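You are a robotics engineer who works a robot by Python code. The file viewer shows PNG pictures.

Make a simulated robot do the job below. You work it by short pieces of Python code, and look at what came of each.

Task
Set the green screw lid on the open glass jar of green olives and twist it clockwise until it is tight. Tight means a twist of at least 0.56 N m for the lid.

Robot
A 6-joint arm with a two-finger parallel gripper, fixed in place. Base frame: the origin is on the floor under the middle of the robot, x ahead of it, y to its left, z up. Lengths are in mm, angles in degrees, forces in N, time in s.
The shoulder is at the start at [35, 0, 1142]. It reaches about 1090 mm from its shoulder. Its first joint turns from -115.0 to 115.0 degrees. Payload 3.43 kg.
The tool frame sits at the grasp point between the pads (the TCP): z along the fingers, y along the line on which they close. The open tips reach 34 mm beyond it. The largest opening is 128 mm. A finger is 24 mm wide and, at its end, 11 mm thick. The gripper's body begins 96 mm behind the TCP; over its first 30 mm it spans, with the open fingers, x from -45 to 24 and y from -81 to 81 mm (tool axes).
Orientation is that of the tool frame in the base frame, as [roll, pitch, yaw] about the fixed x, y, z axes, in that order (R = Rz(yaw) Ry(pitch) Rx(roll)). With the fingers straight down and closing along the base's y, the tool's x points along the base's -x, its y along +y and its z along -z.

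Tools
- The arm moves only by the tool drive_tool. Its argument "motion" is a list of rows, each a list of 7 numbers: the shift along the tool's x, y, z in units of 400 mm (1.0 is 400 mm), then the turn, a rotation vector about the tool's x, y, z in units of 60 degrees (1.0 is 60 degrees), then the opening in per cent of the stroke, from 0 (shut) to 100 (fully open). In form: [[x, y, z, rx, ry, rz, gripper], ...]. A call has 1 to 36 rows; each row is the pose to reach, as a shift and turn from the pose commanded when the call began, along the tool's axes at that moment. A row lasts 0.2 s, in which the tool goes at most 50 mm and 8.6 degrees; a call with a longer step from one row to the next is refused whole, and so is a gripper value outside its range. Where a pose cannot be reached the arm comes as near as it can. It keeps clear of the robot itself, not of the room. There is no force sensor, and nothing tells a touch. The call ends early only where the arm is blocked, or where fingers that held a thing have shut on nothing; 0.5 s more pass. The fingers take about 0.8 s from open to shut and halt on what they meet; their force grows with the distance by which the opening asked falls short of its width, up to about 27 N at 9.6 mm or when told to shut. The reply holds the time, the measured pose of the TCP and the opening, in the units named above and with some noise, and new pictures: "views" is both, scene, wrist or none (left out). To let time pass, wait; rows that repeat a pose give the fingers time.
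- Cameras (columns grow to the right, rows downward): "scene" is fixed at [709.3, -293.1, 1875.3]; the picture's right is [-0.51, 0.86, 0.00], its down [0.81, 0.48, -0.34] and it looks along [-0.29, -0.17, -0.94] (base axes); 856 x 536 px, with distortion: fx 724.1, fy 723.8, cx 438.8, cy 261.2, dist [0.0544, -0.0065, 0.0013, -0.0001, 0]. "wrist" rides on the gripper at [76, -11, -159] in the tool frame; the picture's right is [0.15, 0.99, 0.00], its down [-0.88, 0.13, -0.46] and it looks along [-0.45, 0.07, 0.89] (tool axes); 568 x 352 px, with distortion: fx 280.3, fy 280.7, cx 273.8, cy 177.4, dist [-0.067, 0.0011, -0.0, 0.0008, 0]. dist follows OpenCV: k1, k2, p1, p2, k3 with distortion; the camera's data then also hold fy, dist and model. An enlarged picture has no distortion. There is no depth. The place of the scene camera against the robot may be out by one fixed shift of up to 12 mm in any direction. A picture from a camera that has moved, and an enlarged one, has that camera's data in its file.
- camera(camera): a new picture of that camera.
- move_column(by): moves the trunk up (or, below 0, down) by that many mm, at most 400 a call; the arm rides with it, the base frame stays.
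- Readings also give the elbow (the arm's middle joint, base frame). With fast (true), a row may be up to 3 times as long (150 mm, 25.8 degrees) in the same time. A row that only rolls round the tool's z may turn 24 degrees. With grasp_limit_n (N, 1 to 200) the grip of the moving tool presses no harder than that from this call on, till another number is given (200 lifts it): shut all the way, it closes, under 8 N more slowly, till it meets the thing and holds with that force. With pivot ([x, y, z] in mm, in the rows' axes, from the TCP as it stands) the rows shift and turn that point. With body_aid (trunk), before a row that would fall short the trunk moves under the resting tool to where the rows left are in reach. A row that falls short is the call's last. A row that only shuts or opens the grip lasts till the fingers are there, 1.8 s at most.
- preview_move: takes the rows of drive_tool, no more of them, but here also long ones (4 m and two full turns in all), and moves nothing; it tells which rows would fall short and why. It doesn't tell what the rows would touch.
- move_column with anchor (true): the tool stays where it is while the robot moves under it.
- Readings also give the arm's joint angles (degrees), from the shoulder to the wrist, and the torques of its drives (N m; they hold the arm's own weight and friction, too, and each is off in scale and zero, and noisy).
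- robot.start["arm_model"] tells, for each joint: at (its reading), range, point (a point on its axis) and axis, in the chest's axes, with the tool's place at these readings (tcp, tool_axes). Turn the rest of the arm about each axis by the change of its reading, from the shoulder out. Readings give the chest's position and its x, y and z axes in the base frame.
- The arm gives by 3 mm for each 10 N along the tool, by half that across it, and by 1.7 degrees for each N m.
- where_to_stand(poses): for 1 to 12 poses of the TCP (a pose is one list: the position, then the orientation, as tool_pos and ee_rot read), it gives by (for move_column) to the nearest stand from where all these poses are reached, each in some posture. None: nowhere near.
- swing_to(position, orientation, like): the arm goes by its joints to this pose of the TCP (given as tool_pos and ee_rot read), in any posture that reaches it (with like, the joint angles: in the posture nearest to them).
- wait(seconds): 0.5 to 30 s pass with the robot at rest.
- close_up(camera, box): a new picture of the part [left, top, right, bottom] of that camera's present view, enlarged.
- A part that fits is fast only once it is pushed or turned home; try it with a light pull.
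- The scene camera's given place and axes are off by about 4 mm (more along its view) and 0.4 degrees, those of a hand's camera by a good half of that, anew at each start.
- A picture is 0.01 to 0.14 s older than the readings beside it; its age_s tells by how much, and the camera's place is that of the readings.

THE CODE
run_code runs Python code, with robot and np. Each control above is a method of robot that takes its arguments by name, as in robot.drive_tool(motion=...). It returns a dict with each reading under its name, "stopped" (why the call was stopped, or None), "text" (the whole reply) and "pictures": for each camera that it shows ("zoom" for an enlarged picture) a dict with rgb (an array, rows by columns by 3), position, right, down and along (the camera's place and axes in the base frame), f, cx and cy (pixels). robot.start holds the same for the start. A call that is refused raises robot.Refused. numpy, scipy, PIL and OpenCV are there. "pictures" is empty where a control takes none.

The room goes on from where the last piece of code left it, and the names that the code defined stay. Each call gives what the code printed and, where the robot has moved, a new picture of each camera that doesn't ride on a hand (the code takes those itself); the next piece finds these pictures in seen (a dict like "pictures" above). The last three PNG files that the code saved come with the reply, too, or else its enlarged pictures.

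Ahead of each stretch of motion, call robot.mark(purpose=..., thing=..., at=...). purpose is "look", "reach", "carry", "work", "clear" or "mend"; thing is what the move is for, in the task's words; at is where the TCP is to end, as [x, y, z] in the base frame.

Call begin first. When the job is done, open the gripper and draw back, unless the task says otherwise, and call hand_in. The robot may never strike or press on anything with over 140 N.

Request:
begin()

```text
The code runs in /workdir/runs/start0.
time: 0.0
tool_pos: [464.4, -120.9, 1176.1]
ee_rot: [-179.9, -0.1, 179.9]
finger_gap: 128.2
joint angles: [15.7, 0.8, 0.0, 113.5, 0.0, 65.7, -15.8]
joint torques: [-0.42, -18.1, 0.37, -9.2, -0.04, 0.14, -0.08]
elbow: [81.1, -12.1, 1561.1]
trunk travel left (down, up): [-657.0, 133.0]
chest position: [34.3, 0.3, 1141.7]
chest axes: [[1.0, 0.0004, 0.0], [-0.0004, 1.0, 0.0], [0.0, 0.0, 1.0]]
at 0 s; pictures: scene
```

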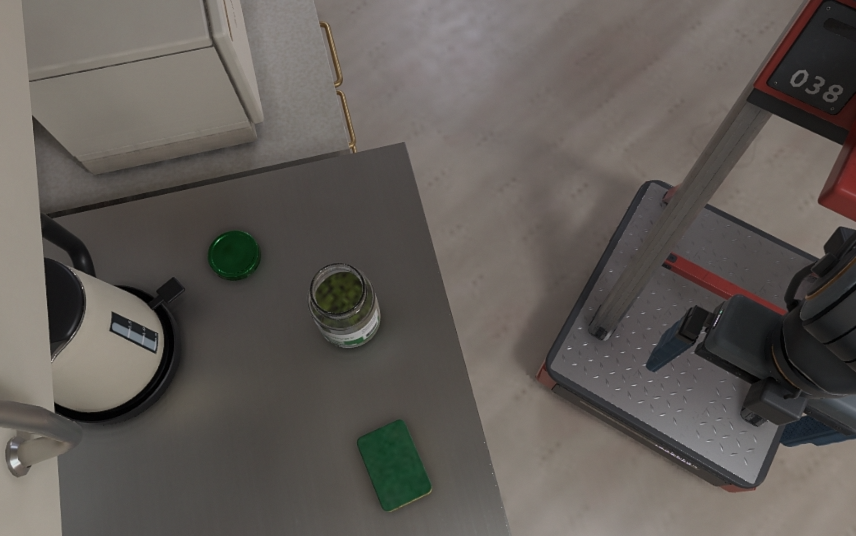

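```python
from PIL import Image
import cv2
print(robot.start['text'])
for k,v in robot.start.items():
    if k not in('pictures','text'): print(k,v)
p=robot.start['pictures']['scene']
print({k:v for k,v in p.items() if k!='rgb'})
w=robot.camera(camera='wrist')
print({k:v for k,v in w['pictures']['wrist'].items() if k!='rgb'})
Image.fromarray(w['pictures']['wrist']['rgb']).save('w0.png')
z=robot.close_up(camera='scene',box=[190,205,400,365])
print({k:v for k,v in z['pictures']['zoom'].items() if k!='rgb'})
Image.fromarray(z['pictures']['zoom']['rgb']).save('z0.png')
```

```text
time: 0.0
tool_pos: [464.4, -120.9, 1176.1]
ee_rot: [-179.9, -0.1, 179.9]
finger_gap: 128.2
joint angles: [15.7, 0.8, 0.0, 113.5, 0.0, 65.7, -15.8]
joint torques: [-0.42, -18.1, 0.37, -9.2, -0.04, 0.14, -0.08]
elbow: [81.1, -12.1, 1561.1]
trunk travel left (down, up): [-657.0, 133.0]
chest position: [34.3, 0.3, 1141.7]
chest axes: [[1.0, 0.0004, 0.0], [-0.0004, 1.0, 0.0], [0.0, 0.0, 1.0]]
stopped None
time 0.0
tool_pos [464.4, -120.9, 1176.1]
ee_rot [-179.9, -0.1, 179.9]
finger_gap 128.2
joint angles [15.7, 0.8, 0.0, 113.5, 0.0, 65.7, -15.8]
joint torques [-0.42, -18.1, 0.37, -9.2, -0.04, 0.14, -0.08]
elbow [81.1, -12.1, 1561.1]
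trunk travel left (down, up) [-657.0, 133.0]
chest position [34.3, 0.3, 1141.7]
chest axes [[1.0, 0.0004, 0.0], [-0.0004, 1.0, 0.0], [0.0, 0.0, 1.0]]
arm_model {'at': [15.74, 0.81, 0.0, 113.52, 0.0, 65.66, -15.77], 'range': [[-112.0, 112.0], [-18.0, 155.0], [0.0, 0.0], [2.0, 147.0], [-164.0, 164.0], [-115.0, 115.0], [-172.0, 172.0]], 'point': [[0.0, 0.0, -99.9], [0.0, 0.0, 0.1], [1.7, -0.5, 126.1], [45.3, -12.8, 419.5], [179.4, -50.6, 401.5], [429.9, -121.2, 283.8], [429.9, -121.2, 213.8]], 'axis': [[0.0, 0.0, -1.0], [0.2713, 0.9625, 0.0], [0.0, 0.0, 0.0], [0.2713, 0.9625, 0.0], [0.877, -0.2472, -0.4121], [0.2713, 0.9625, 0.0], [0.0, -0.0001, -1.0]], 'slides': [False, False, False, False, False, False, False], 'tcp': [429.9, -121.2, 32.8], 'tool_axes': [[-1.0, -0.0004, 0.0], [-0.0004, 1.0, -0.0001], [0.0, -0.0001, -1.0]]}
{'position': array([ 709.3, -293.1, 1875.3]), 'right': array([-0.512,  0.859,  0.   ]), 'down': array([ 0.8073,  0.4813, -0.3416]), 'along': array([-0.2934, -0.1749, -0.9399]), 'f': 724.1, 'cx': 438.8, 'cy': 261.2, 'fy': 723.8, 'dist': array([ 0.0544, -0.0065,  0.0013, -0.0001,  0.    ]), 'model': 'radial', 'age_s': 0.036}
{'position': array([ 389.6, -133.8, 1334.2]), 'right': array([-1.486e-01,  9.889e-01,  9.000e-04]), 'down': array([0.8809, 0.1319, 0.4544]), 'along': array([ 0.4494,  0.0682, -0.8907]), 'f': 280.3, 'cx': 273.8, 'cy': 177.4, 'fy': 280.7, 'dist': array([-0.067 ,  0.0011, -0.    ,  0.0008,  0.    ]), 'model': 'radial', 'age_s': 0.024}
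{'position': array([ 709.3, -293.1, 1875.3]), 'right': array([-0.512,  0.859,  0.   ]), 'down': array([ 0.8073,  0.4813, -0.3416]), 'along': array([-0.2934, -0.1749, -0.9399]), 'f': 2430.2, 'cx': 907.7, 'cy': 188.5, 'age_s': 0.036}
at 0 s; pictures: w0.png, z0.png
```

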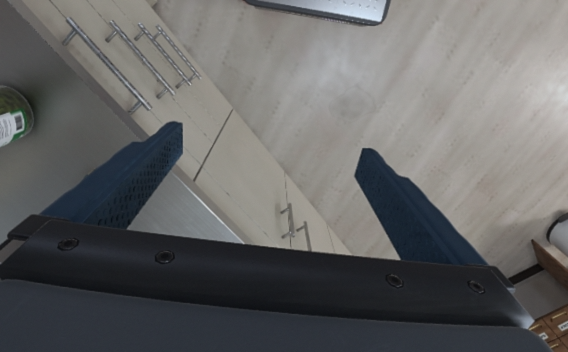

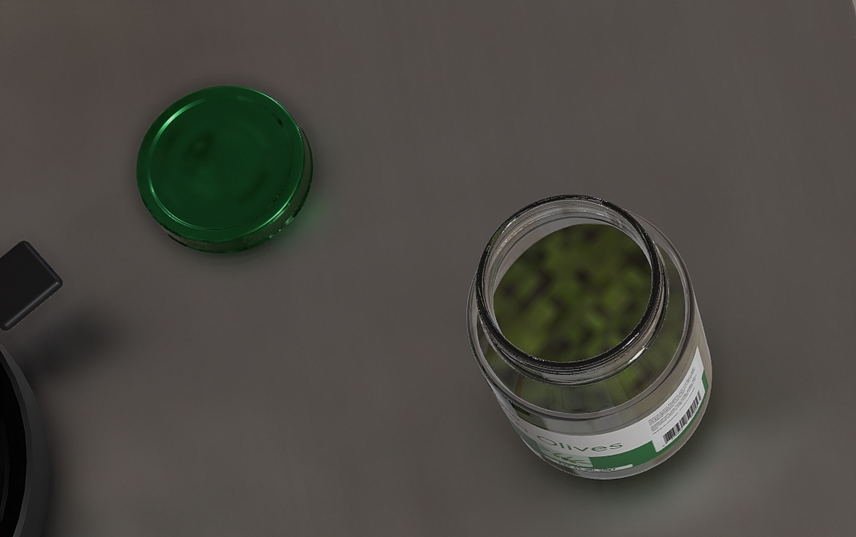

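```python
S0=robot.start['pictures']['scene']; W0=w['pictures']['wrist']
def zoom(cam,box,name=None):
    z=robot.close_up(camera=cam,box=box)['pictures']['zoom']
    if name: Image.fromarray(z['rgb']).save(name)
    return z
zl=zoom('scene',[180,220,290,290],'zl.png')
zj=zoom('scene',[265,255,425,355],'zj.png')
zw=zoom('wrist',[0,70,140,160],'zw.png')
for z in (zl,zj,zw): print(z['rgb'].shape,{k:v for k,v in z.items() if k!='rgb'})
```

```text
(537, 856, 3) {'position': array([ 709.3, -293.1, 1875.3]), 'right': array([-0.512,  0.859,  0.   ]), 'down': array([ 0.8073,  0.4813, -0.3416]), 'along': array([-0.2934, -0.1749, -0.9399]), 'f': 5557.9, 'cx': 1983.9, 'cy': 316.1, 'age_s': 0.036}
(537, 856, 3) {'position': array([ 709.3, -293.1, 1875.3]), 'right': array([-0.512,  0.859,  0.   ]), 'down': array([ 0.8073,  0.4813, -0.3416]), 'along': array([-0.2934, -0.1749, -0.9399]), 'f': 3886.6, 'cx': 929.9, 'cy': 33.3, 'age_s': 0.036}
(351, 568, 3) {'position': array([ 389.6, -133.8, 1334.2]), 'right': array([-1.486e-01,  9.889e-01,  9.000e-04]), 'down': array([0.8809, 0.1319, 0.4544]), 'along': array([ 0.4494,  0.0682, -0.8907]), 'f': 967.5, 'cx': 1037.9, 'cy': 408.9, 'age_s': 0.024}
at 0 s; pictures: zl.png, zj.png, zw.png
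```

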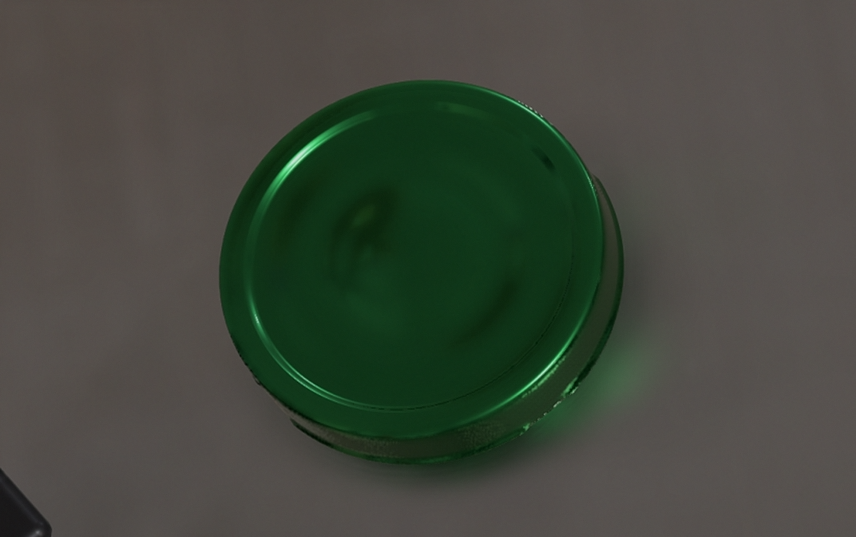

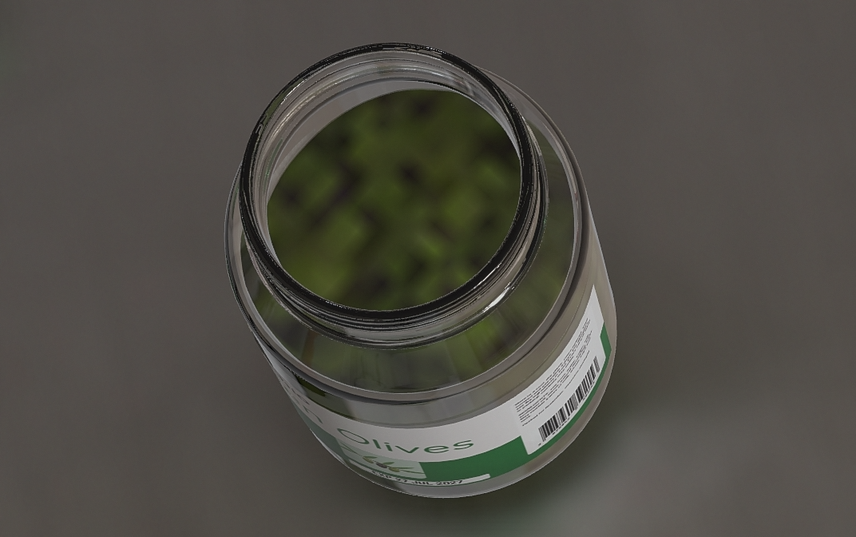

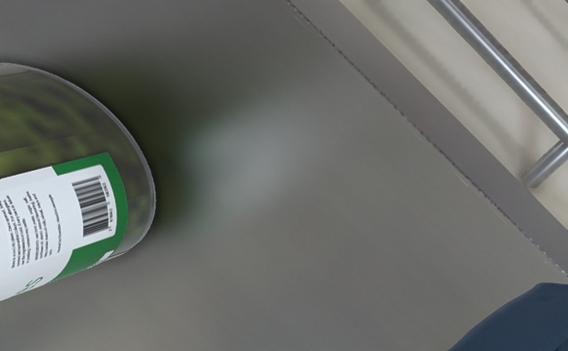

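```python
from scipy.spatial.transform import Rotation as Rot
from scipy.optimize import least_squares
def ray(c,u,v):
    if 'dist' in c:
        K=np.array([[c['f'],0,c['cx']],[0,c.get('fy',c['f']),c['cy']],[0,0,1]])
        x,y=cv2.undistortPoints(np.array([[[u,v]]],float),K,np.array(c['dist']))[0,0]
    else: x,y=(u-c['cx'])/c['f'],(v-c['cy'])/c['f']
    d=x*c['right']+y*c['down']+c['along']; return c['position'],d/np.linalg.norm(d)
def proj(c,P):
    P=np.atleast_2d(P)-c['position']
    Q=np.stack([P@c['right'],P@c['down'],P@c['along']],1)
    K=np.array([[c['f'],0,c['cx']],[0,c.get('fy',c['f']),c['cy']],[0,0,1]])
    return cv2.projectPoints(Q,np.zeros(3),np.zeros(3),K,np.array(c.get('dist',np.zeros(5)),float))[0][:,0]
def tri(rs):
    A=sum(np.eye(3)-np.outer(d,d) for o,d in rs); b=sum((np.eye(3)-np.outer(d,d))@o for o,d in rs)
    P=np.linalg.solve(A,b); return P,[np.linalg.norm(np.cross(P-o,d)) for o,d in rs]
def onz(c,u,v,z):
    o,d=ray(c,u,v); return o+d*(z-o[2])/d[2]
np.set_printoptions(precision=2,suppress=True)
print(tri([ray(zj,573,405),ray(zw,93,207)]))
print(tri([ray(zj,538,427),ray(zw,83,236)]))
print(tri([ray(zj,594,358),ray(zw,73,183)]))
for z in (850,880,900,920):
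    print(z,'lid',onz(zl,412,258,z+15),np.linalg.norm(onz(zl,220,275,z+15)-onz(zl,603,240,z+15)),'edge',onz(S0,405,143,z),onz(S0,508,530,z),onz(zw,290,0,z),onz(zw,565,272,z))
```

```text
(array([ 548.49, -490.4 ,  953.46]), [np.float64(0.5737595565189959), np.float64(0.5737595565189426)])
(array([ 558.84, -493.18,  958.85]), [np.float64(0.008611756966142246), np.float64(0.008611756965918769)])
(array([ 537.22, -490.94,  958.58]), [np.float64(0.10077157421456213), np.float64(0.10077157421454713)])
850 lid [ 539.86 -749.38  865.  ] 74.0130445591912 edge [ 244.01 -633.42  850.  ] [ 666.16 -212.65  850.  ] [ 475.39 -469.87  850.  ] [ 590.99 -353.65  850.  ]
880 lid [ 544.89 -735.83  895.  ] 71.81529009341307 edge [ 257.62 -623.46  880.  ] [ 667.43 -215.    880.  ] [ 470.08 -449.05  880.  ] [ 578.51 -340.03  880.  ]
900 lid [ 548.25 -726.8   915.  ] 70.35012044956088 edge [ 266.7  -616.82  900.  ] [ 668.27 -216.57  900.  ] [ 466.53 -435.17  900.  ] [ 570.19 -330.95  900.  ]
920 lid [ 551.6  -717.77  935.  ] 68.88495080570861 edge [ 275.77 -610.19  920.  ] [ 669.11 -218.14  920.  ] [ 462.99 -421.29  920.  ] [ 561.87 -321.87  920.  ]
at 0 s; pictures: none, as the robot has not moved
```

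```python
def fitc(c,pts,z):
    P=np.array([onz(c,u,v,z)[:2] for u,v in pts])
    r=least_squares(lambda q:np.linalg.norm(P-q[:2],axis=1)-q[2],[*P.mean(0),30])
    return r.x,np.abs(r.fun).max()
rim=[(385,43),(241,185),(370,323),(538,182),(283,85),(500,88),(490,275),(275,277)]
base=[(617,325),(600,408),(540,472),(455,498),(390,488)]
for z in (1020,1040,1060,1080): print(z,fitc(zj,rim,z))
for z in (918,925): print('base',z,fitc(zj,base,z))
lidtop=[(430,80),(219,280),(300,125),(550,122),(603,250),(395,437),(250,365),(520,392)]
for z in (930,935):print('lid',z,fitc(zl,lidtop,z))
lidbot=[(623,255),(600,355),(520,435),(410,464),(330,450),(610,195)]
print('lidbot',fitc(zl,lidbot,919))
zk=zoom('scene',[0,150,330,460],'zk.png')
zs=zoom('scene',[330,400,470,530],'zs.png')
zg=zoom('scene',[620,220,856,470],'zg.png')
```

```text
1020 (array([ 537.41, -541.36,   34.03]), np.float64(0.7128161188798074))
1040 (array([ 541.43, -535.56,   33.23]), np.float64(0.6961479062802738))
1060 (array([ 545.45, -529.75,   32.44]), np.float64(0.6794796934735032))
1080 (array([ 549.47, -523.95,   31.64]), np.float64(0.6628114805937777))
base 918 (array([ 543.68, -532.48,   41.24]), np.float64(0.11146795929801812))
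base 925 (array([ 544.89, -530.73,   40.94]), np.float64(0.11065287974592763))
lid 930 (array([ 550.41, -720.33,   34.56]), np.float64(0.312324166263636))
lid 935 (array([ 551.25, -718.07,   34.37]), np.float64(0.31067218197326696))
lidbot (array([ 550.78, -720.18,   36.05]), np.float64(0.22455755561277613))
at 0 s; pictures: zk.png, zs.png, zg.png
```

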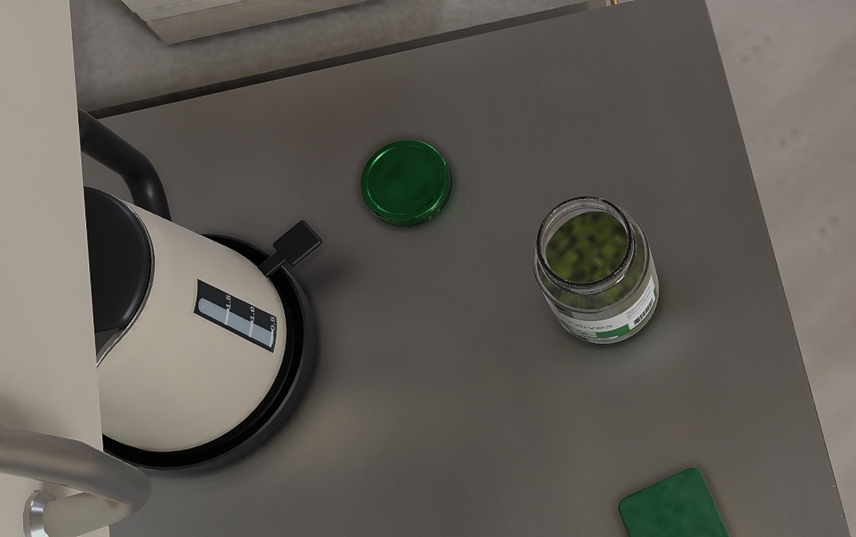

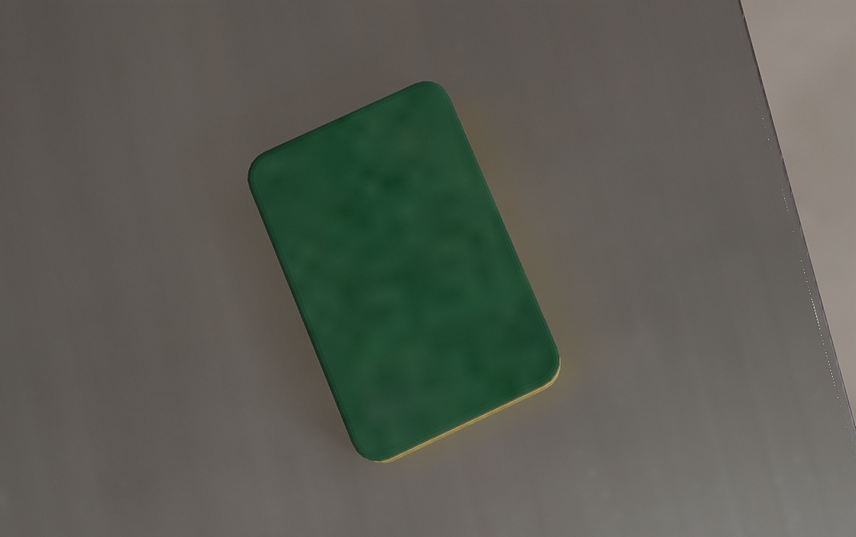

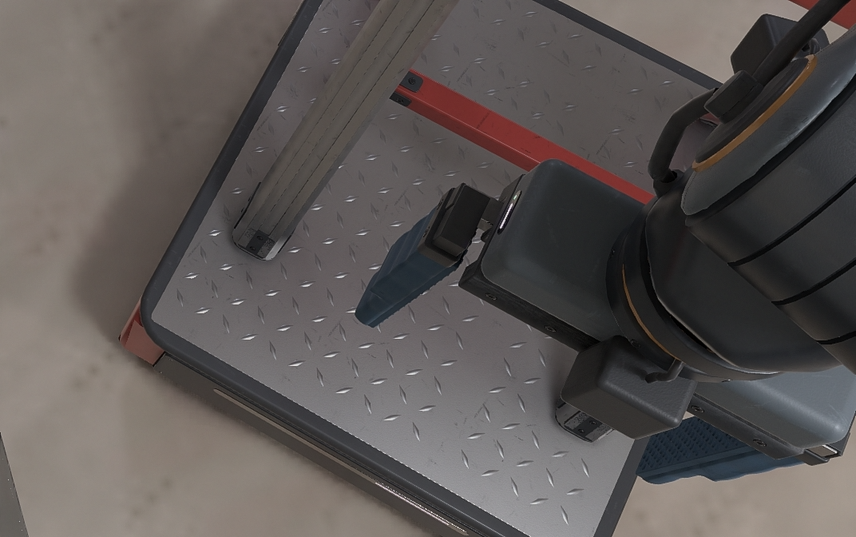

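```python
def Rtool(az,tilt,spin=0):
    # az: azimuth toward which fingers lean; camera on the opposite side
    R=Rot.from_euler('z',az,degrees=True)*Rot.from_euler('y',-tilt,degrees=True)*Rot.from_matrix(np.diag([-1.,1,-1]))*Rot.from_euler('z',spin,degrees=True)
    return R
def rpy(R): return list(R.as_euler('xyz',degrees=True))
az=np.degrees(np.arctan2(-720,551-34.3)); print(az)
for t in (0,6,8,10,12,14,16,20):
    R=Rtool(az,t); P=np.array([551,-720,925])-R.apply([0,0,30])
    print(t,P,R.apply([0,0,1]),robot.where_to_stand(poses=[list(P)+rpy(R)])['text'])
R=Rtool(-46,0)
print(robot.where_to_stand(poses=[[544,-532,1075]+rpy(R)])['text'])
for z in (1400,1500): print('cab edge',onz(S0,22,0,z),onz(S0,62,530,z))
print('kettle',fitc(S0,[(182,345),(160,397),(110,422),(60,416),(140,289)],925),'switch',onz(S0,172,290,960), 'handle', onz(S0,70,240,1080))
print('box',onz(S0,257,140,918),onz(S0,95,174,918))
```

```text
-54.33530743953411
0 [ 551. -720.  955.] [ 0.  0. -1.] by: None
6 [ 549.17 -717.45  954.84] [ 0.06 -0.08 -0.99] by: None
8 [ 548.57 -716.61  954.71] [ 0.08 -0.11 -0.99] by: None
10 [ 547.96 -715.77  954.54] [ 0.1  -0.14 -0.98] by: None
12 [ 547.36 -714.93  954.34] [ 0.12 -0.17 -0.98] by: None
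14 [ 546.77 -714.1   954.11] [ 0.14 -0.2  -0.97] by: None
16 [ 546.18 -713.28  953.84] [ 0.16 -0.22 -0.96] by: None
20 [ 545.02 -711.66  953.19] [ 0.2  -0.28 -0.94] by: 0.0
by: 0.0
cab edge [ 540.69 -774.1  1400.  ] [ 825.71 -488.66 1400.  ]
cab edge [ 576.16 -672.9  1500.  ] [ 801.22 -447.52 1500.  ]
kettle (array([ 745.74, -777.53,   93.11]), np.float64(2.3840279628773686)) switch [ 637.87 -744.48  960.  ] handle [ 658.26 -823.92 1080.  ]
box [ 383.91 -802.58  918.  ] [ 550.05 -969.45  918.  ]
at 0 s; pictures: scene
```

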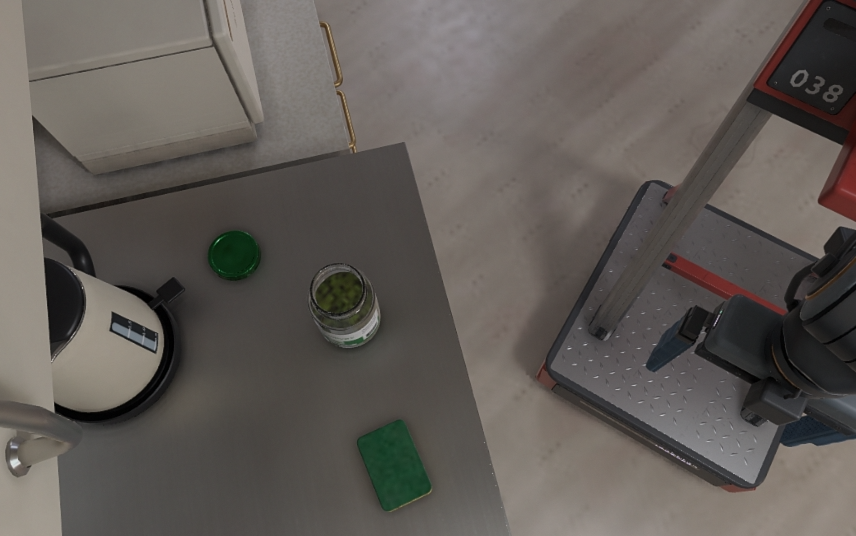

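```python
zf1=zoom('wrist',[40,105,230,240],'zf1.png')
zf2=zoom('wrist',[330,135,520,270],'zf2.png')
zf3=zoom('scene',[620,295,750,385],'zf3.png')
P0=np.array(robot.start['tool_pos']);R0=Rot.from_euler('xyz',robot.start['ee_rot'],degrees=True)
for c,s in ((zf1,-1),(zf2,1),(zf3,-1)):
    pts=np.array([[12,64*s,34],[-12,64*s,34],[12,75*s,34],[-12,75*s,34],[12,64*s,0],[-12,64*s,0]])
    print(proj(c,P0+R0.apply(pts)).round(0).tolist())
```

```text
[[432.0, 52.0], [431.0, 129.0], [392.0, 46.0], [393.0, 124.0], [393.0, 91.0], [394.0, 180.0]]
[[116.0, 37.0], [94.0, 107.0], [152.0, 42.0], [128.0, 112.0], [155.0, 85.0], [127.0, 164.0]]
[[272.0, 352.0], [212.0, 471.0], [214.0, 320.0], [153.0, 438.0], [330.0, 307.0], [268.0, 430.0]]
at 0 s; pictures: zf1.png, zf2.png, zf3.png
```

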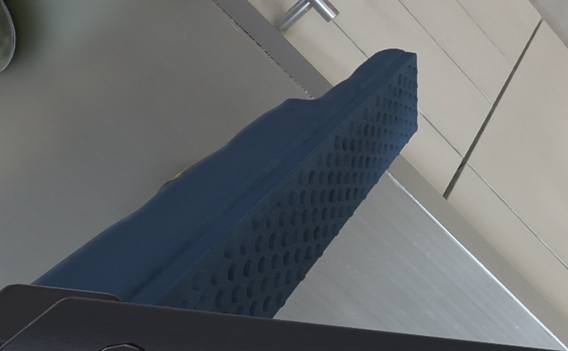

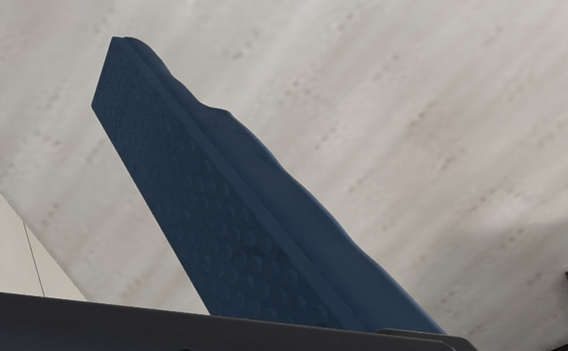

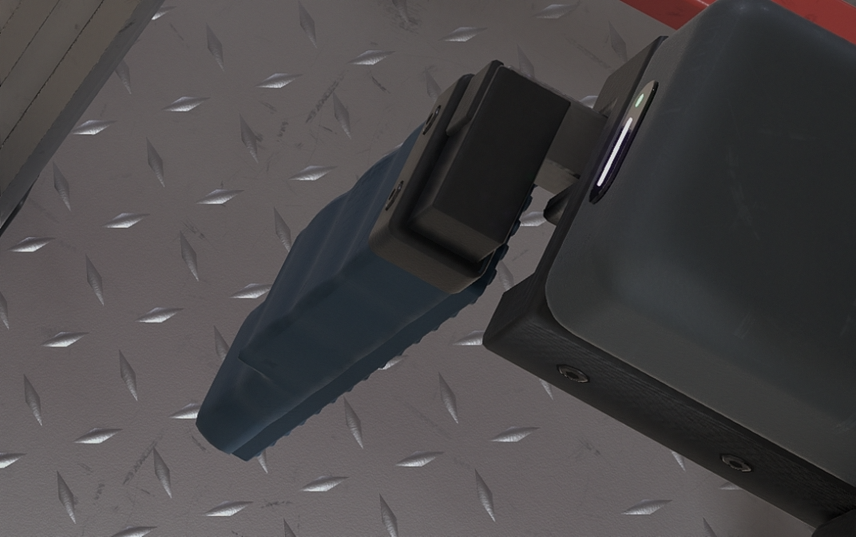

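```python
from scipy.spatial.transform import Slerp
cmdP=np.array([464.3,-120.9,1175.6]); cmdR=Rot.from_matrix(np.diag([-1.,1,-1])); cmdG=100.
def rows_of(poses):
    out=[]
    for P,R,g in poses:
        d=cmdR.inv().apply(np.array(P)-cmdP)/400
        rv=np.degrees((cmdR.inv()*R).as_rotvec())/60
        out.append([*map(float,d),*map(float,rv),float(g)])
    return out
def path(P1,R1,g1,ctrl=(),v=42,w=7.5,nmin=2):
    C=[cmdP]+[np.array(c,float) for c in ctrl]+[np.array(P1,float)]
    def bez(s):
        c=list(C)
        while len(c)>1: c=[a*(1-s)+b*s for a,b in zip(c[:-1],c[1:])]
        return c[0]
    sl=Slerp([0,1],Rot.concatenate([cmdR,R1]))
    for n in range(nmin,37):
        t=np.linspace(0,1,n+1); a=0.3
        s=np.where(t<a,t*t/(2*a),np.where(t>1-a,1-a-(1-t)**2/(2*a),t-a/2))/(1-a); s=np.clip(s,0,1)
        Ps=np.array([bez(x) for x in s]); Rs=sl(s)
        if np.linalg.norm(np.diff(Ps,axis=0),axis=1).max()<=v and np.degrees((Rs[:-1].inv()*Rs[1:]).magnitude()).max()<=w: break
    return [(Ps[i],Rs[i],cmdG+(g1-cmdG)*s[i]) for i in range(1,n+1)]
LOG=[]
def go(poses,show=True,**kw):
    global cmdP,cmdR,cmdG
    r=robot.drive_tool(motion=rows_of(poses),**kw)
    cmdP,cmdR,cmdG=np.array(poses[-1][0],float),poses[-1][1],poses[-1][2]
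    LOG.append((cmdP,cmdR,r))
    if show:
        print(r['text']); 
        print('rows',len(poses),'err',np.array(r['tool_pos'])-cmdP,np.degrees((Rot.from_euler('xyz',r['ee_rot'],degrees=True)*cmdR.inv()).as_rotvec()))
    return r
ps=path([505,-520,1160],Rtool(-48,10),100)
print(len(ps),robot.preview_move(motion=rows_of(ps))['text'])
for t in (17,18,19,20,22):
    R=Rtool(az,t); P=np.array([551,-720,925])-R.apply([0,0,30])
    print(t,robot.preview_move(motion=rows_of([(P+[0,0,50],R,80),(P,R,80)]))['text'])
robot.mark(purpose='reach',thing='green screw lid',at=[545,-712,955])
r=go(ps,views='wrist'); W1=r['pictures']['wrist']; Image.fromarray(W1['rgb']).save('w1.png')
print(proj(W1,[[544,-532,1051],[551,-720,930]]))
```

```text
14 every row is in reach
17 every row is in reach
18 every row is in reach
19 every row is in reach
20 every row is in reach
22 every row is in reach
time: 3.3
tool_pos: [507.2, -520.4, 1157.9]
ee_rot: [-179.9, 10.1, 132.1]
finger_gap: 128.2
joint angles: [47.7, 29.8, 0.0, 76.8, -0.2, 63.3, 0.3]
joint torques: [0.1, -36.0, 0.43, -9.39, -0.08, -0.17, -0.08]
elbow: [199.8, -184.2, 1487.1]
joints allow a turn about the tool's z of: [170.0, -170.0]
trunk travel left (down, up): [-657.0, 133.0]
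chest position: [34.3, 0.2, 1141.7]
chest axes: [[1.0, 0.0, 0.0], [0.0, 1.0, 0.0001], [0.0, -0.0001, 1.0]]
rows 14 err [ 2.2 -0.4 -2.1] [-0.14  0.01  0.08]
[[292.45 136.99]
 [202.01 167.8 ]]
at 3 s; pictures: scene, w1.png
```

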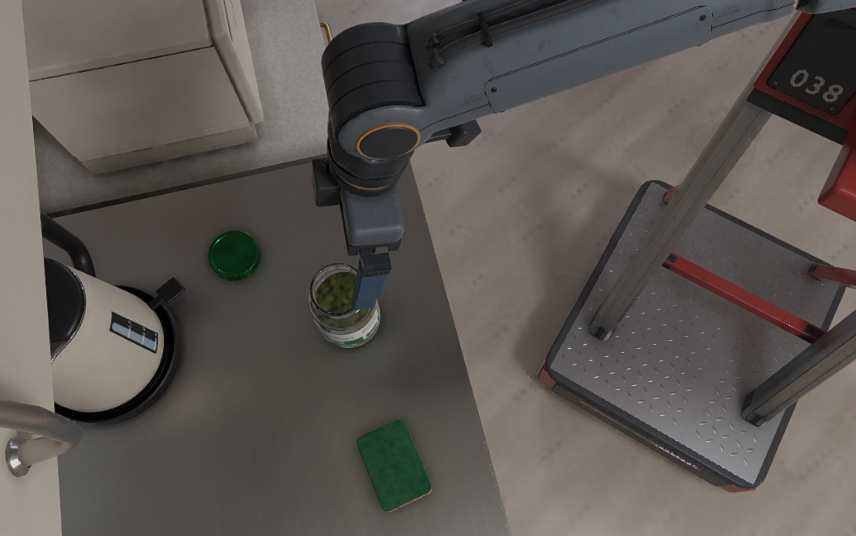

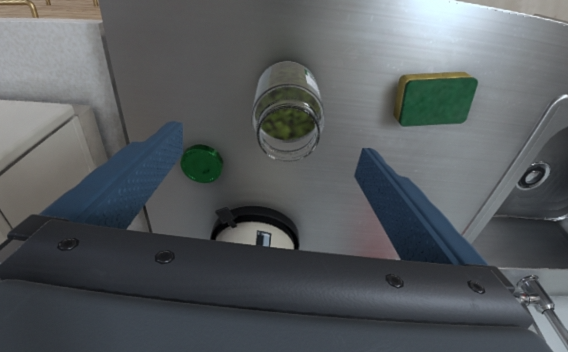

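```python
w1j=zoom('wrist',[200,55,378,165],'w1j.png')
w1l=zoom('wrist',[155,135,250,194],'w1l.png')
w1s=zoom('wrist',[375,60,495,135],'w1s.png')
s1=zoom('scene',[300,230,440,330])
for c in (W1,w1j,w1l,w1s): print({k:v for k,v in c.items() if k!='rgb'})
for i in range(4):
    r=robot.camera(camera='wrist'); print([ (k,r[k]) for k in r if k not in('pictures','text')][:8], r['pictures']['wrist']['position'])
```

```text
{'position': array([ 430.6, -453.1, 1301.3]), 'right': array([ 0.64,  0.77, -0.03]), 'down': array([ 0.62, -0.5 ,  0.6 ]), 'along': array([ 0.45, -0.4 , -0.8 ]), 'f': 280.3, 'cx': 273.8, 'cy': 177.4, 'fy': 280.7, 'dist': array([-0.07,  0.  , -0.  ,  0.  ,  0.  ]), 'model': 'radial', 'age_s': 0.045}
{'position': array([ 430.6, -453.1, 1301.3]), 'right': array([ 0.64,  0.77, -0.03]), 'down': array([ 0.62, -0.5 ,  0.6 ]), 'along': array([ 0.45, -0.4 , -0.8 ]), 'f': 874.0, 'cx': 235.2, 'cy': 389.7, 'age_s': 0.045}
{'position': array([ 430.6, -453.1, 1301.3]), 'right': array([ 0.64,  0.77, -0.03]), 'down': array([ 0.62, -0.5 ,  0.6 ]), 'along': array([ 0.45, -0.4 , -0.8 ]), 'f': 1644.6, 'cx': 707.5, 'cy': 252.2, 'age_s': 0.045}
{'position': array([ 430.6, -453.1, 1301.3]), 'right': array([ 0.64,  0.77, -0.03]), 'down': array([ 0.62, -0.5 ,  0.6 ]), 'along': array([ 0.45, -0.4 , -0.8 ]), 'f': 1202.1, 'cx': -438.2, 'cy': 533.8, 'age_s': 0.045}
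[('stopped', None), ('taken', '')] [ 430.6 -453.1 1301.3]
[('stopped', None), ('taken', '')] [ 430.6 -453.1 1301.3]
[('stopped', None), ('taken', '')] [ 430.6 -453.1 1301.3]
[('stopped', None), ('taken', '')] [ 430.6 -453.1 1301.3]
at 3 s; pictures: w1j.png, w1l.png, w1s.png
```

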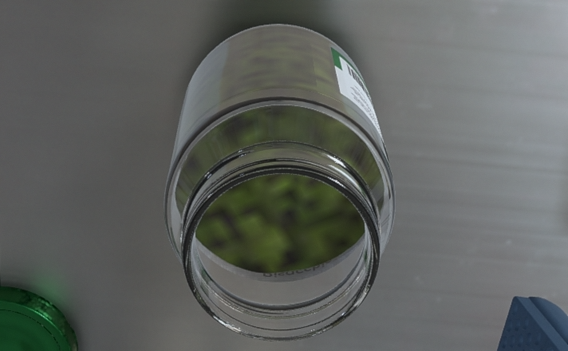

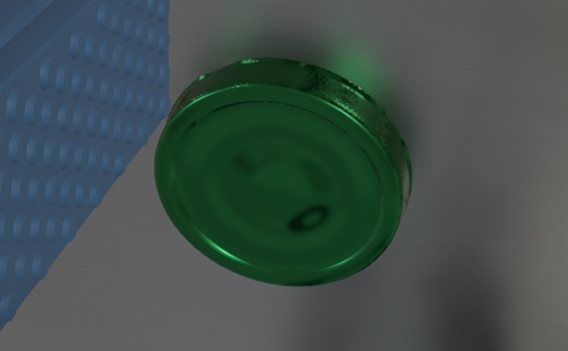

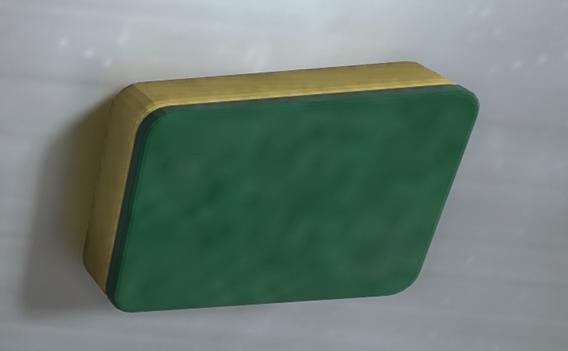

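```python
rim1=[(182,250),(282,341),(380,245),(280,165),(215,190),(350,190),(210,314),(350,315)]
lid1=[(155,165),(300,286),(402,200),(255,84),(190,103),(355,118),(195,243),(375,260)]
lidb1=[(265,58),(205,76),(335,75),(390,125),(412,175)]
base1=[(275,24),(230,38),(200,66),(320,34),(350,60)]
def fitmulti(obs,x0):
    def f(q):
        return np.concatenate([np.linalg.norm(np.array([onz(c,u,v,q[2])[:2] for u,v in pts])-q[:2],axis=1)-q[3] for c,pts in obs])
    r=least_squares(f,x0); return r.x,np.abs(r.fun).max()
print('rim',fitmulti([(zj,rim),(w1j,rim1)],[544,-532,1051,33]))
print('base',fitmulti([(zj,base),(w1j,base1)],[544,-532,920,41]))
print('lid',fitmulti([(zl,lidtop),(w1l,lid1)],[551,-720,930,35]))
print('lidb',fitmulti([(zl,lidbot),(w1l,lidb1)],[551,-720,920,35]))
for z in (1040,1045,1050): print(z,fitc(w1j,rim1,z),fitc(zj,rim,z))
for z in (920,925,930): print(z,fitc(w1l,lid1,z),fitc(zl,lidtop,z))
for z in (905,910,915,920): print(z,fitc(w1l,lidb1,z),fitc(w1j,base1,z))
```

```text
rim (array([ 542.55, -534.94, 1045.49,   32.67]), np.float64(1.897721815186749))
base (array([ 543.95, -535.26,  918.3 ,   42.36]), np.float64(2.5072984953581354))
lid (array([ 549.85, -721.99,  926.26,   34.47]), np.float64(0.7844579381717907))
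lidb (array([ 550.09, -722.1 ,  916.45,   36.3 ]), np.float64(1.4224692643681607))
1040 (array([ 544.95, -537.71,   33.04]), np.float64(0.2716833203521105)) (array([ 541.43, -535.56,   33.23]), np.float64(0.6961479062802738))
1045 (array([ 542.76, -536.09,   32.41]), np.float64(0.2664846346110181)) (array([ 542.44, -534.11,   33.03]), np.float64(0.6919808528017555))
1050 (array([ 540.58, -534.47,   31.78]), np.float64(0.2612859489171804)) (array([ 543.44, -532.66,   32.83]), np.float64(0.6878137999197307))
920 (array([ 551.89, -726.42,   34.82]), np.float64(0.5096956311142051)) (array([ 548.73, -724.85,   34.92]), np.float64(0.31562813497502873))
925 (array([ 550.3 , -722.84,   34.36]), np.float64(0.5030119746207404)) (array([ 549.57, -722.59,   34.74]), np.float64(0.3139761506229135))
930 (array([ 548.71, -719.25,   33.9 ]), np.float64(0.4963283181106135)) (array([ 550.41, -720.33,   34.56]), np.float64(0.312324166263636))
905 (array([ 552.66, -729.1 ,   35.98]), np.float64(0.8075818589576116)) (array([ 545.56, -538.64,   41.76]), np.float64(0.18946242225118937))
910 (array([ 551.12, -725.62,   35.53]), np.float64(0.7973928373035619)) (array([ 544.11, -537.56,   41.23]), np.float64(0.18707203111440407))
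915 (array([ 549.58, -722.14,   35.07]), np.float64(0.7872038159322514)) (array([ 542.66, -536.48,   40.71]), np.float64(0.1846816395873816))
920 (array([ 548.04, -718.66,   34.62]), np.float64(0.7770147943997756)) (array([ 541.21, -535.41,   40.18]), np.float64(0.1822912479629366))
at 3 s; pictures: none, as the robot has not moved
```

```python
LID=np.array([550,-722,920.]); JAR=np.array([543,-536,1044.])
az=np.degrees(np.arctan2(LID[1],LID[0]-34.3))
for t in (12,13,14,15,16):
    R=Rtool(az,t); P=LID-R.apply([0,0,30])
    print(t,robot.preview_move(motion=rows_of([(P+[0,0,40],R,80),(P,R,80)]))['text'])
TILT=17
Rg=Rtool(az,TILT); Pg=LID-Rg.apply([0,0,33])
pre=Pg+[0,0,38]
ps=path(pre,Rg,78,ctrl=[[520,-660,1140],[pre[0]-6,pre[1]+8,1070]])
def clear(ps):
    m=1e9
    for P,R,g in ps:
        h=g*.64
        pts=[[x,s*y,z] for x in(-12,12) for s in(-1,1) for y in (h,h+20) for z in (34,0,-50,-96)]+[[x,y,-96] for x in(-45,24) for y in(-81,0,81)]+[[x,y,-140] for x in(50,100) for y in(-35,15)]
        Q=P+R.apply(pts)
        d=np.hypot(np.maximum(np.linalg.norm(Q[:,:2]-JAR[:2],axis=1)-42,0),np.maximum(Q[:,2]-JAR[2],0))
        m=min(m,d.min())
    return m
print(len(ps),clear(ps),robot.preview_move(motion=rows_of(ps))['text'])
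```

```text
12 every row is in reach
13 every row is in reach
14 every row is in reach
15 every row is in reach
16 every row is in reach
11 45.280151914367465 every row is in reach
at 3 s; pictures: scene
```

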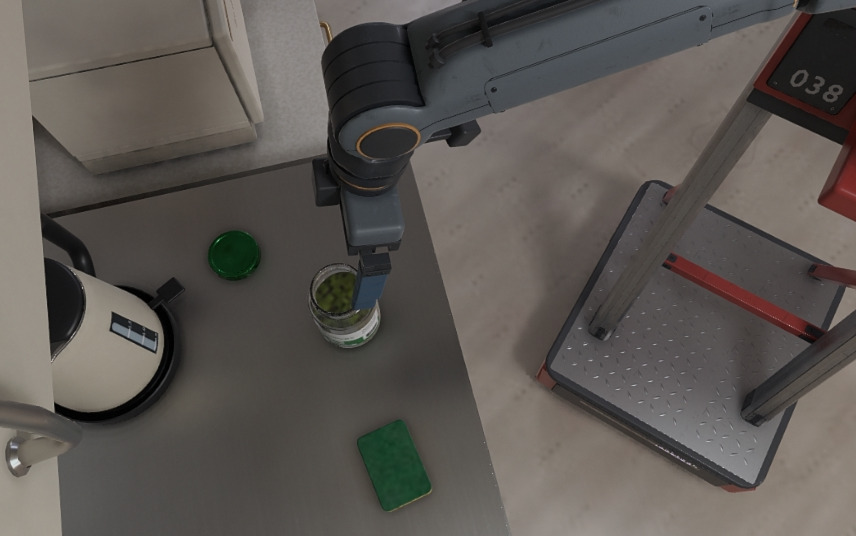

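```python
TILT=13
Rg=Rtool(az,TILT); Pg=LID-Rg.apply([0,0,33])
pre=Pg+[0,0,32]
ps=path(pre,Rg,78,ctrl=[[512,-640,1140],[pre[0]-10,pre[1]+14,1060]])
pv=robot.preview_move(motion=rows_of(ps))['text']; print(len(ps),clear(ps),pv)
if 'every row' in pv and clear(ps)>25:
    r=go(ps,views='wrist'); W2=r['pictures']['wrist']; Image.fromarray(W2['rgb']).save('w2.png')
    u,v=proj(W2,[550,-722,926])[0]; print(u,v)
    w2l=zoom('wrist',[int(u-89),int(v-55),int(u+89),int(v+55)],'w2l.png')
    s2=zoom('scene',[150,180,330,300],'s2.png')
```

```text
11 34.64770045255142 every row is in reach
time: 5.9
tool_pos: [546.5, -716.4, 982.6]
ee_rot: [179.9, 12.9, 125.5]
finger_gap: 101.9
joint angles: [54.5, 67.5, 0.0, 33.2, 0.0, 66.4, 0.0]
joint torques: [-0.04, -50.22, 0.24, -9.98, 0.1, -0.16, -0.04]
elbow: [269.8, -329.0, 1262.9]
joints allow a turn about the tool's z of: [170.0, -170.0]
trunk travel left (down, up): [-657.0, 133.0]
chest position: [34.3, 0.1, 1141.7]
chest axes: [[1.0, 0.0, 0.0], [0.0, 1.0, 0.0002], [0.0, -0.0002, 1.0]]
rows 11 err [ 0.81 -0.44 -1.55] [ 0.14 -0.02 -0.01]
275.4557077012 132.19767432964795
at 6 s; pictures: scene, w2.png, w2l.png, s2.png
```

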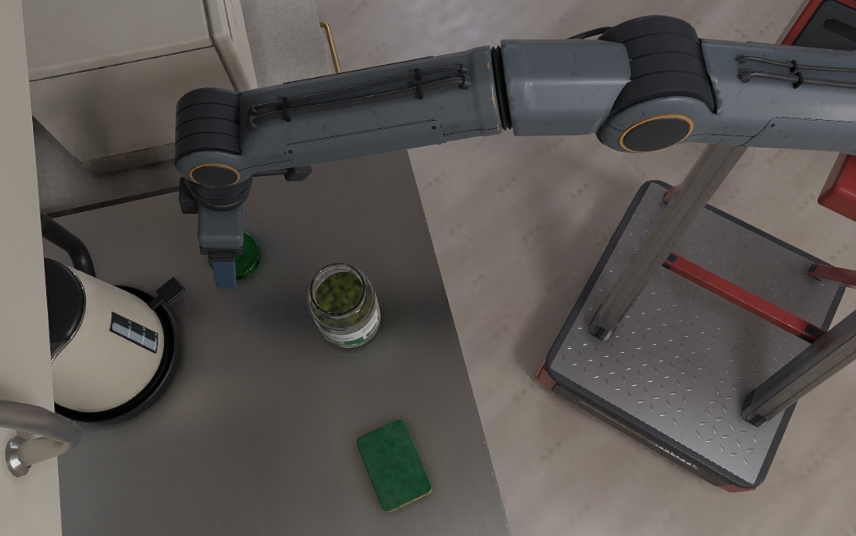

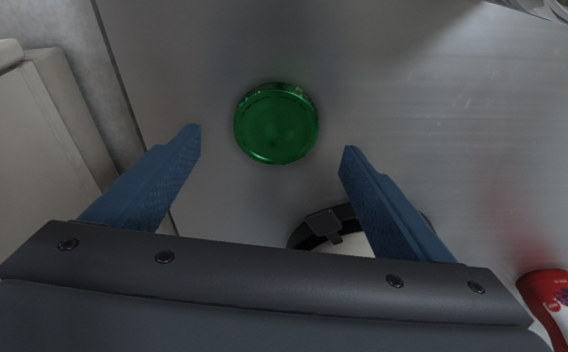

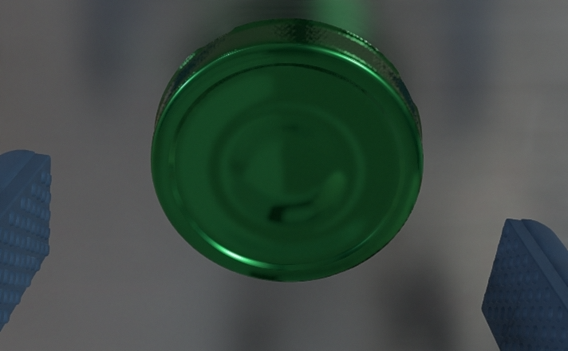

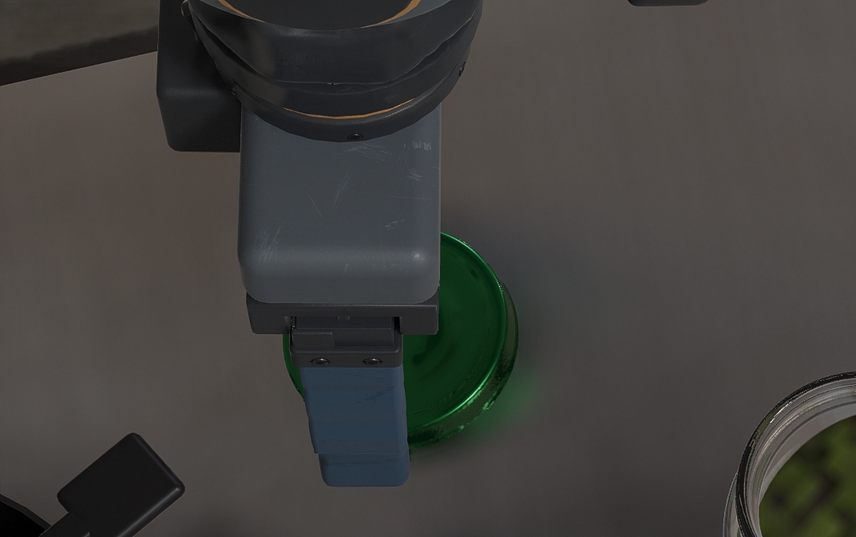

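```python
lid2=[(151,160),(290,282),(424,165),(290,42),(190,78),(390,82),(190,243),(385,248)]
lidb2=[(290,19),(240,27),(190,56),(345,29),(395,67),(160,104),(417,110)]
print('w1+w2',fitmulti([(w2l,lid2),(w1l,lid1)],[551,-720,930,35]))
print('s+w2',fitmulti([(w2l,lid2),(zl,lidtop)],[551,-720,930,35]))
print('all',fitmulti([(w2l,lid2),(zl,lidtop),(w1l,lid1)],[551,-720,930,35]))
for z in (915,920,925,930): print(z,fitc(w2l,lid2,z),fitc(w1l,lid1,z),fitc(zl,lidtop,z))
for z in (905,910,915,920): print(z,fitc(w2l,lidb2,z))
Pm=np.array(r['tool_pos']);Rm=Rot.from_euler('xyz',r['ee_rot'],degrees=True)
for s in(-1,1):
    pts=np.array([[12,51*s,34],[-12,51*s,34],[12,62*s,34],[-12,62*s,34]])
    print(proj(w2l,Pm+Rm.apply(pts)).round(0).tolist(),proj(s2,Pm+Rm.apply(pts)).round(0).tolist())
print(Rm.inv().apply(W2['position']-Pm),Rm.inv().apply([W2['right'],W2['down'],W2['along']]).round(4).tolist())
P1=np.array(LOG[0][2]['tool_pos']);R1=Rot.from_euler('xyz',LOG[0][2]['ee_rot'],degrees=True)
print(R1.inv().apply(W1['position']-P1),R1.inv().apply([W1['right'],W1['down'],W1['along']]).round(4).tolist())
```

```text
w1+w2 (array([ 548.24, -718.92,  930.25,   33.83]), np.float64(0.7914943746312986))
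s+w2 (array([ 549.66, -721.6 ,  925.52,   34.69]), np.float64(1.0057392800576963))
all (array([ 549.67, -721.4 ,  926.42,   34.47]), np.float64(1.102784937813496))
915 (array([ 553.74, -725.5 ,   36.46]), np.float64(0.21997064424070345)) (array([ 553.48, -730.  ,   35.27]), np.float64(0.5163792874942601)) (array([ 547.89, -727.11,   35.11]), np.float64(0.3172801193821613))
920 (array([ 551.8 , -723.29,   35.58]), np.float64(0.21464705651140292)) (array([ 551.89, -726.42,   34.82]), np.float64(0.5096956311142051)) (array([ 548.73, -724.85,   34.92]), np.float64(0.31562813497502873))
925 (array([ 549.86, -721.09,   34.69]), np.float64(0.209323468853448)) (array([ 550.3 , -722.84,   34.36]), np.float64(0.5030119746207404)) (array([ 549.57, -722.59,   34.74]), np.float64(0.3139761506229135))
930 (array([ 547.91, -718.89,   33.81]), np.float64(0.20399988115708112)) (array([ 548.71, -719.25,   33.9 ]), np.float64(0.4963283181106135)) (array([ 550.41, -720.33,   34.56]), np.float64(0.312324166263636))
905 (array([ 552.33, -724.36,   36.57]), np.float64(0.312581024459881))
910 (array([ 550.51, -722.28,   35.72]), np.float64(0.30536539601165913))
915 (array([ 548.69, -720.21,   34.88]), np.float64(0.2981497676401901))
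920 (array([ 546.87, -718.13,   34.03]), np.float64(0.29093413933603074))
[[68.0, 153.0], [64.0, 251.0], [19.0, 146.0], [18.0, 244.0]] [[414.0, 152.0], [334.0, 151.0], [414.0, 120.0], [334.0, 118.0]]
[[508.0, 216.0], [482.0, 308.0], [554.0, 223.0], [526.0, 314.0]] [[410.0, 461.0], [327.0, 461.0], [409.0, 496.0], [326.0, 496.0]]
[  75.28  -11.59 -159.86] [[0.1468, 0.9892, 0.0023], [-0.8806, 0.1317, -0.4551], [-0.4505, 0.0648, 0.8905]]
[  74.57  -11.99 -158.92] [[0.1445, 0.9895, 0.0009], [-0.881, 0.1291, -0.4551], [-0.4505, 0.065, 0.8905]]
at 6 s; pictures: none, as the robot has not moved
```

```python
OFF=np.array([1.0,-0.3,-1.6])
tip=np.array([551.3,-720.2,918.4])+1.5*np.array([np.cos(np.radians(az)),np.sin(np.radians(az)),0])
Pg=tip-Rg.apply([0,0,34])-OFF
robot.mark(purpose='reach',thing='green screw lid',at=[float(x) for x in Pg+OFF])
ps=path(Pg,Rg,68,v=14)
ps+=[(Pg,Rg,0)]
r=go(ps,views='wrist'); W3=r['pictures']['wrist']; Image.fromarray(W3['rgb']).save('w3.png')
w3l=zoom('wrist',[185,85,363,195],'w3l.png')
s3=zoom('scene',[150,190,330,310],'s3.png')
```

```text
time: 8.1
tool_pos: [548.4, -717.0, 950.3]
ee_rot: [179.9, 12.9, 125.5]
finger_gap: 70.3
joint angles: [54.4, 68.9, 0.0, 34.7, 0.0, 63.6, 0.1]
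joint torques: [-0.44, -50.71, 0.33, -10.03, 0.0, -0.16, 0.04]
elbow: [272.6, -333.7, 1253.4]
joints allow a turn about the tool's z of: [170.0, -170.0]
trunk travel left (down, up): [-657.0, 133.0]
chest position: [34.3, 0.1, 1141.7]
chest axes: [[1.0, 0.0, 0.0], [0.0, 1.0, 0.0002], [0.0, -0.0002, 1.0]]
rows 5 err [ 1.67 -2.1  -2.83] [ 0.14 -0.02 -0.01]
at 8 s; pictures: scene, w3.png, w3l.png, s3.png
```

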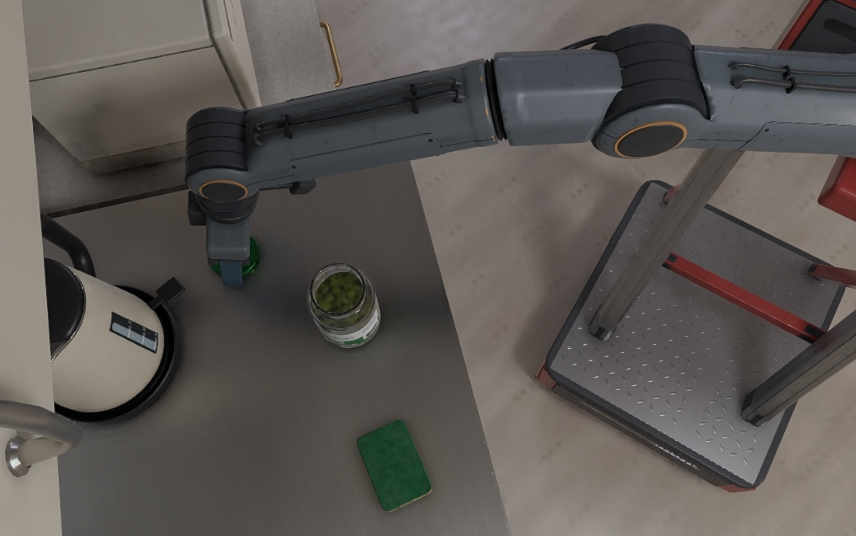

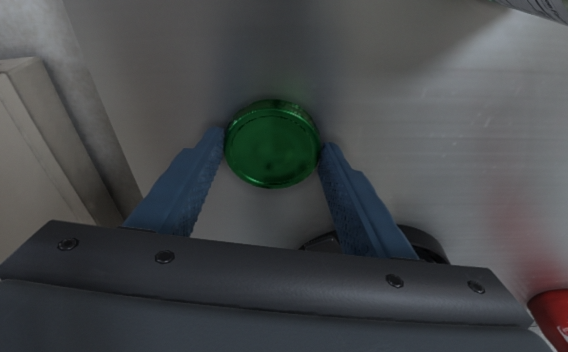

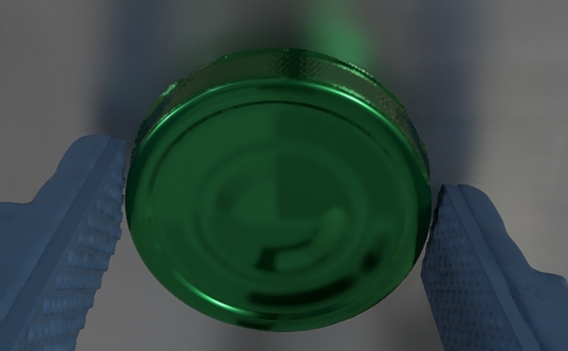

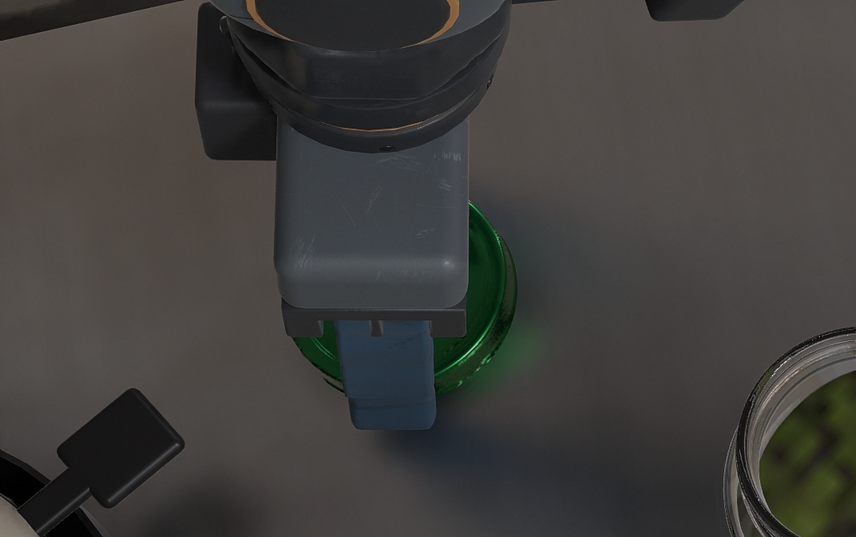

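```python
lid3=[(125,200),(280,332),(432,208),(280,77),(168,118),(395,122),(170,293),(390,295)]
lidb3=[(282,47),(225,56),(170,89),(345,60),(400,101),(135,140),(427,155)]
for z in (922,926,930): print(z,fitc(w3l,lid3,z),fitc(w2l,lid2,z),fitc(w1l,lid1,z))
for z in (910,913,916): print(z,fitc(w3l,lidb3,z))
print('w123',fitmulti([(w2l,lid2),(w1l,lid1),(w3l,lid3)],[551,-720,930,35]))
AM=robot.start['arm_model']
def fk(r):
    q=np.array(r['joint angles'])-AM['at']; P=np.array(AM['tcp'],float); R=Rot.from_matrix(np.array(AM['tool_axes']).T)
    for i in range(6,-1,-1):
        a=np.array(AM['axis'][i],float)
        if not a.any(): continue
        T=Rot.from_rotvec(a/np.linalg.norm(a)*np.radians(q[i])); p=np.array(AM['point'][i]); P=p+T.apply(P-p); R=T*R
    return P+r['chest position'],R
for (P,R,r_),W in zip(LOG,(W1,W2,W3)):
    print('cmd',P,'meas',np.array(r_['tool_pos'])-P,'fk',fk(r_)[0]-P,'cam',W['position']-R.apply([75.3,-11.6,-159.2])-P)
print('start',W0['position']-R0.apply([75.3,-11.6,-159.2]))
Pm=np.array(r['tool_pos']);Rm=Rot.from_euler('xyz',r['ee_rot'],degrees=True)
c=fitc(w3l,lid3,926)[0]
print('lid top in tool',Rm.inv().apply(np.array([c[0],c[1],926])-Pm))
for s in(-1,1):
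    pts=np.array([[12,36.5*s,34],[-12,36.5*s,34],[12,46*s,34],[-12,46*s,34]])
    print(proj(w3l,Pm+Rm.apply(pts)).round(0).tolist(),proj(s3,Pm+Rm.apply(pts)).round(0).tolist())
```

```text
922 (array([ 552.02, -724.97,   35.5 ]), np.float64(0.516611375546006)) (array([ 551.02, -722.41,   35.22]), np.float64(0.21251762146388842)) (array([ 551.26, -724.99,   34.64]), np.float64(0.5070221684751246))
926 (array([ 550.2 , -722.84,   34.66]), np.float64(0.5043476043844421)) (array([ 549.47, -720.65,   34.52]), np.float64(0.2082587513077243)) (array([ 549.98, -722.12,   34.27]), np.float64(0.5016752432364129))
930 (array([ 548.38, -720.7 ,   33.82]), np.float64(0.49208383294685376)) (array([ 547.91, -718.89,   33.81]), np.float64(0.20399988115708112)) (array([ 548.71, -719.25,   33.9 ]), np.float64(0.4963283181106135))
910 (array([ 551.4 , -724.47,   35.95]), np.float64(0.3278183297000439))
913 (array([ 550.14, -722.99,   35.36]), np.float64(0.3223698256978196))
916 (array([ 548.88, -721.5 ,   34.76]), np.float64(0.316921321666058))
w123 (array([ 548.58, -719.96,  929.4 ,   33.94]), np.float64(1.258698351103213))
cmd [ 505. -520. 1160.] meas [ 2.2 -0.4 -2.1] fk [ 1.57 -0.04 -2.  ] cam [ 2.34 -0.99 -2.41]
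cmd [ 545.69 -715.96  984.15] meas [ 0.81 -0.44 -1.55] fk [-0.35 -0.47 -2.02] cam [ 0.71 -0.64 -0.74]
cmd [ 546.73 -714.9   953.13] meas [ 1.67 -2.1  -2.83] fk [-0.13 -0.65 -2.21] cam [ 1.67 -2.41 -0.81]
start [ 464.64 -122.61 1174.85]
lid top in tool [-0.23 -1.97 24.98]
[[136.0, 134.0], [129.0, 230.0], [94.0, 128.0], [89.0, 225.0]] [[435.0, 193.0], [356.0, 192.0], [435.0, 166.0], [357.0, 165.0]]
[[450.0, 179.0], [427.0, 271.0], [490.0, 185.0], [465.0, 276.0]] [[432.0, 409.0], [352.0, 409.0], [432.0, 438.0], [352.0, 438.0]]
at 8 s; pictures: none, as the robot has not moved
```

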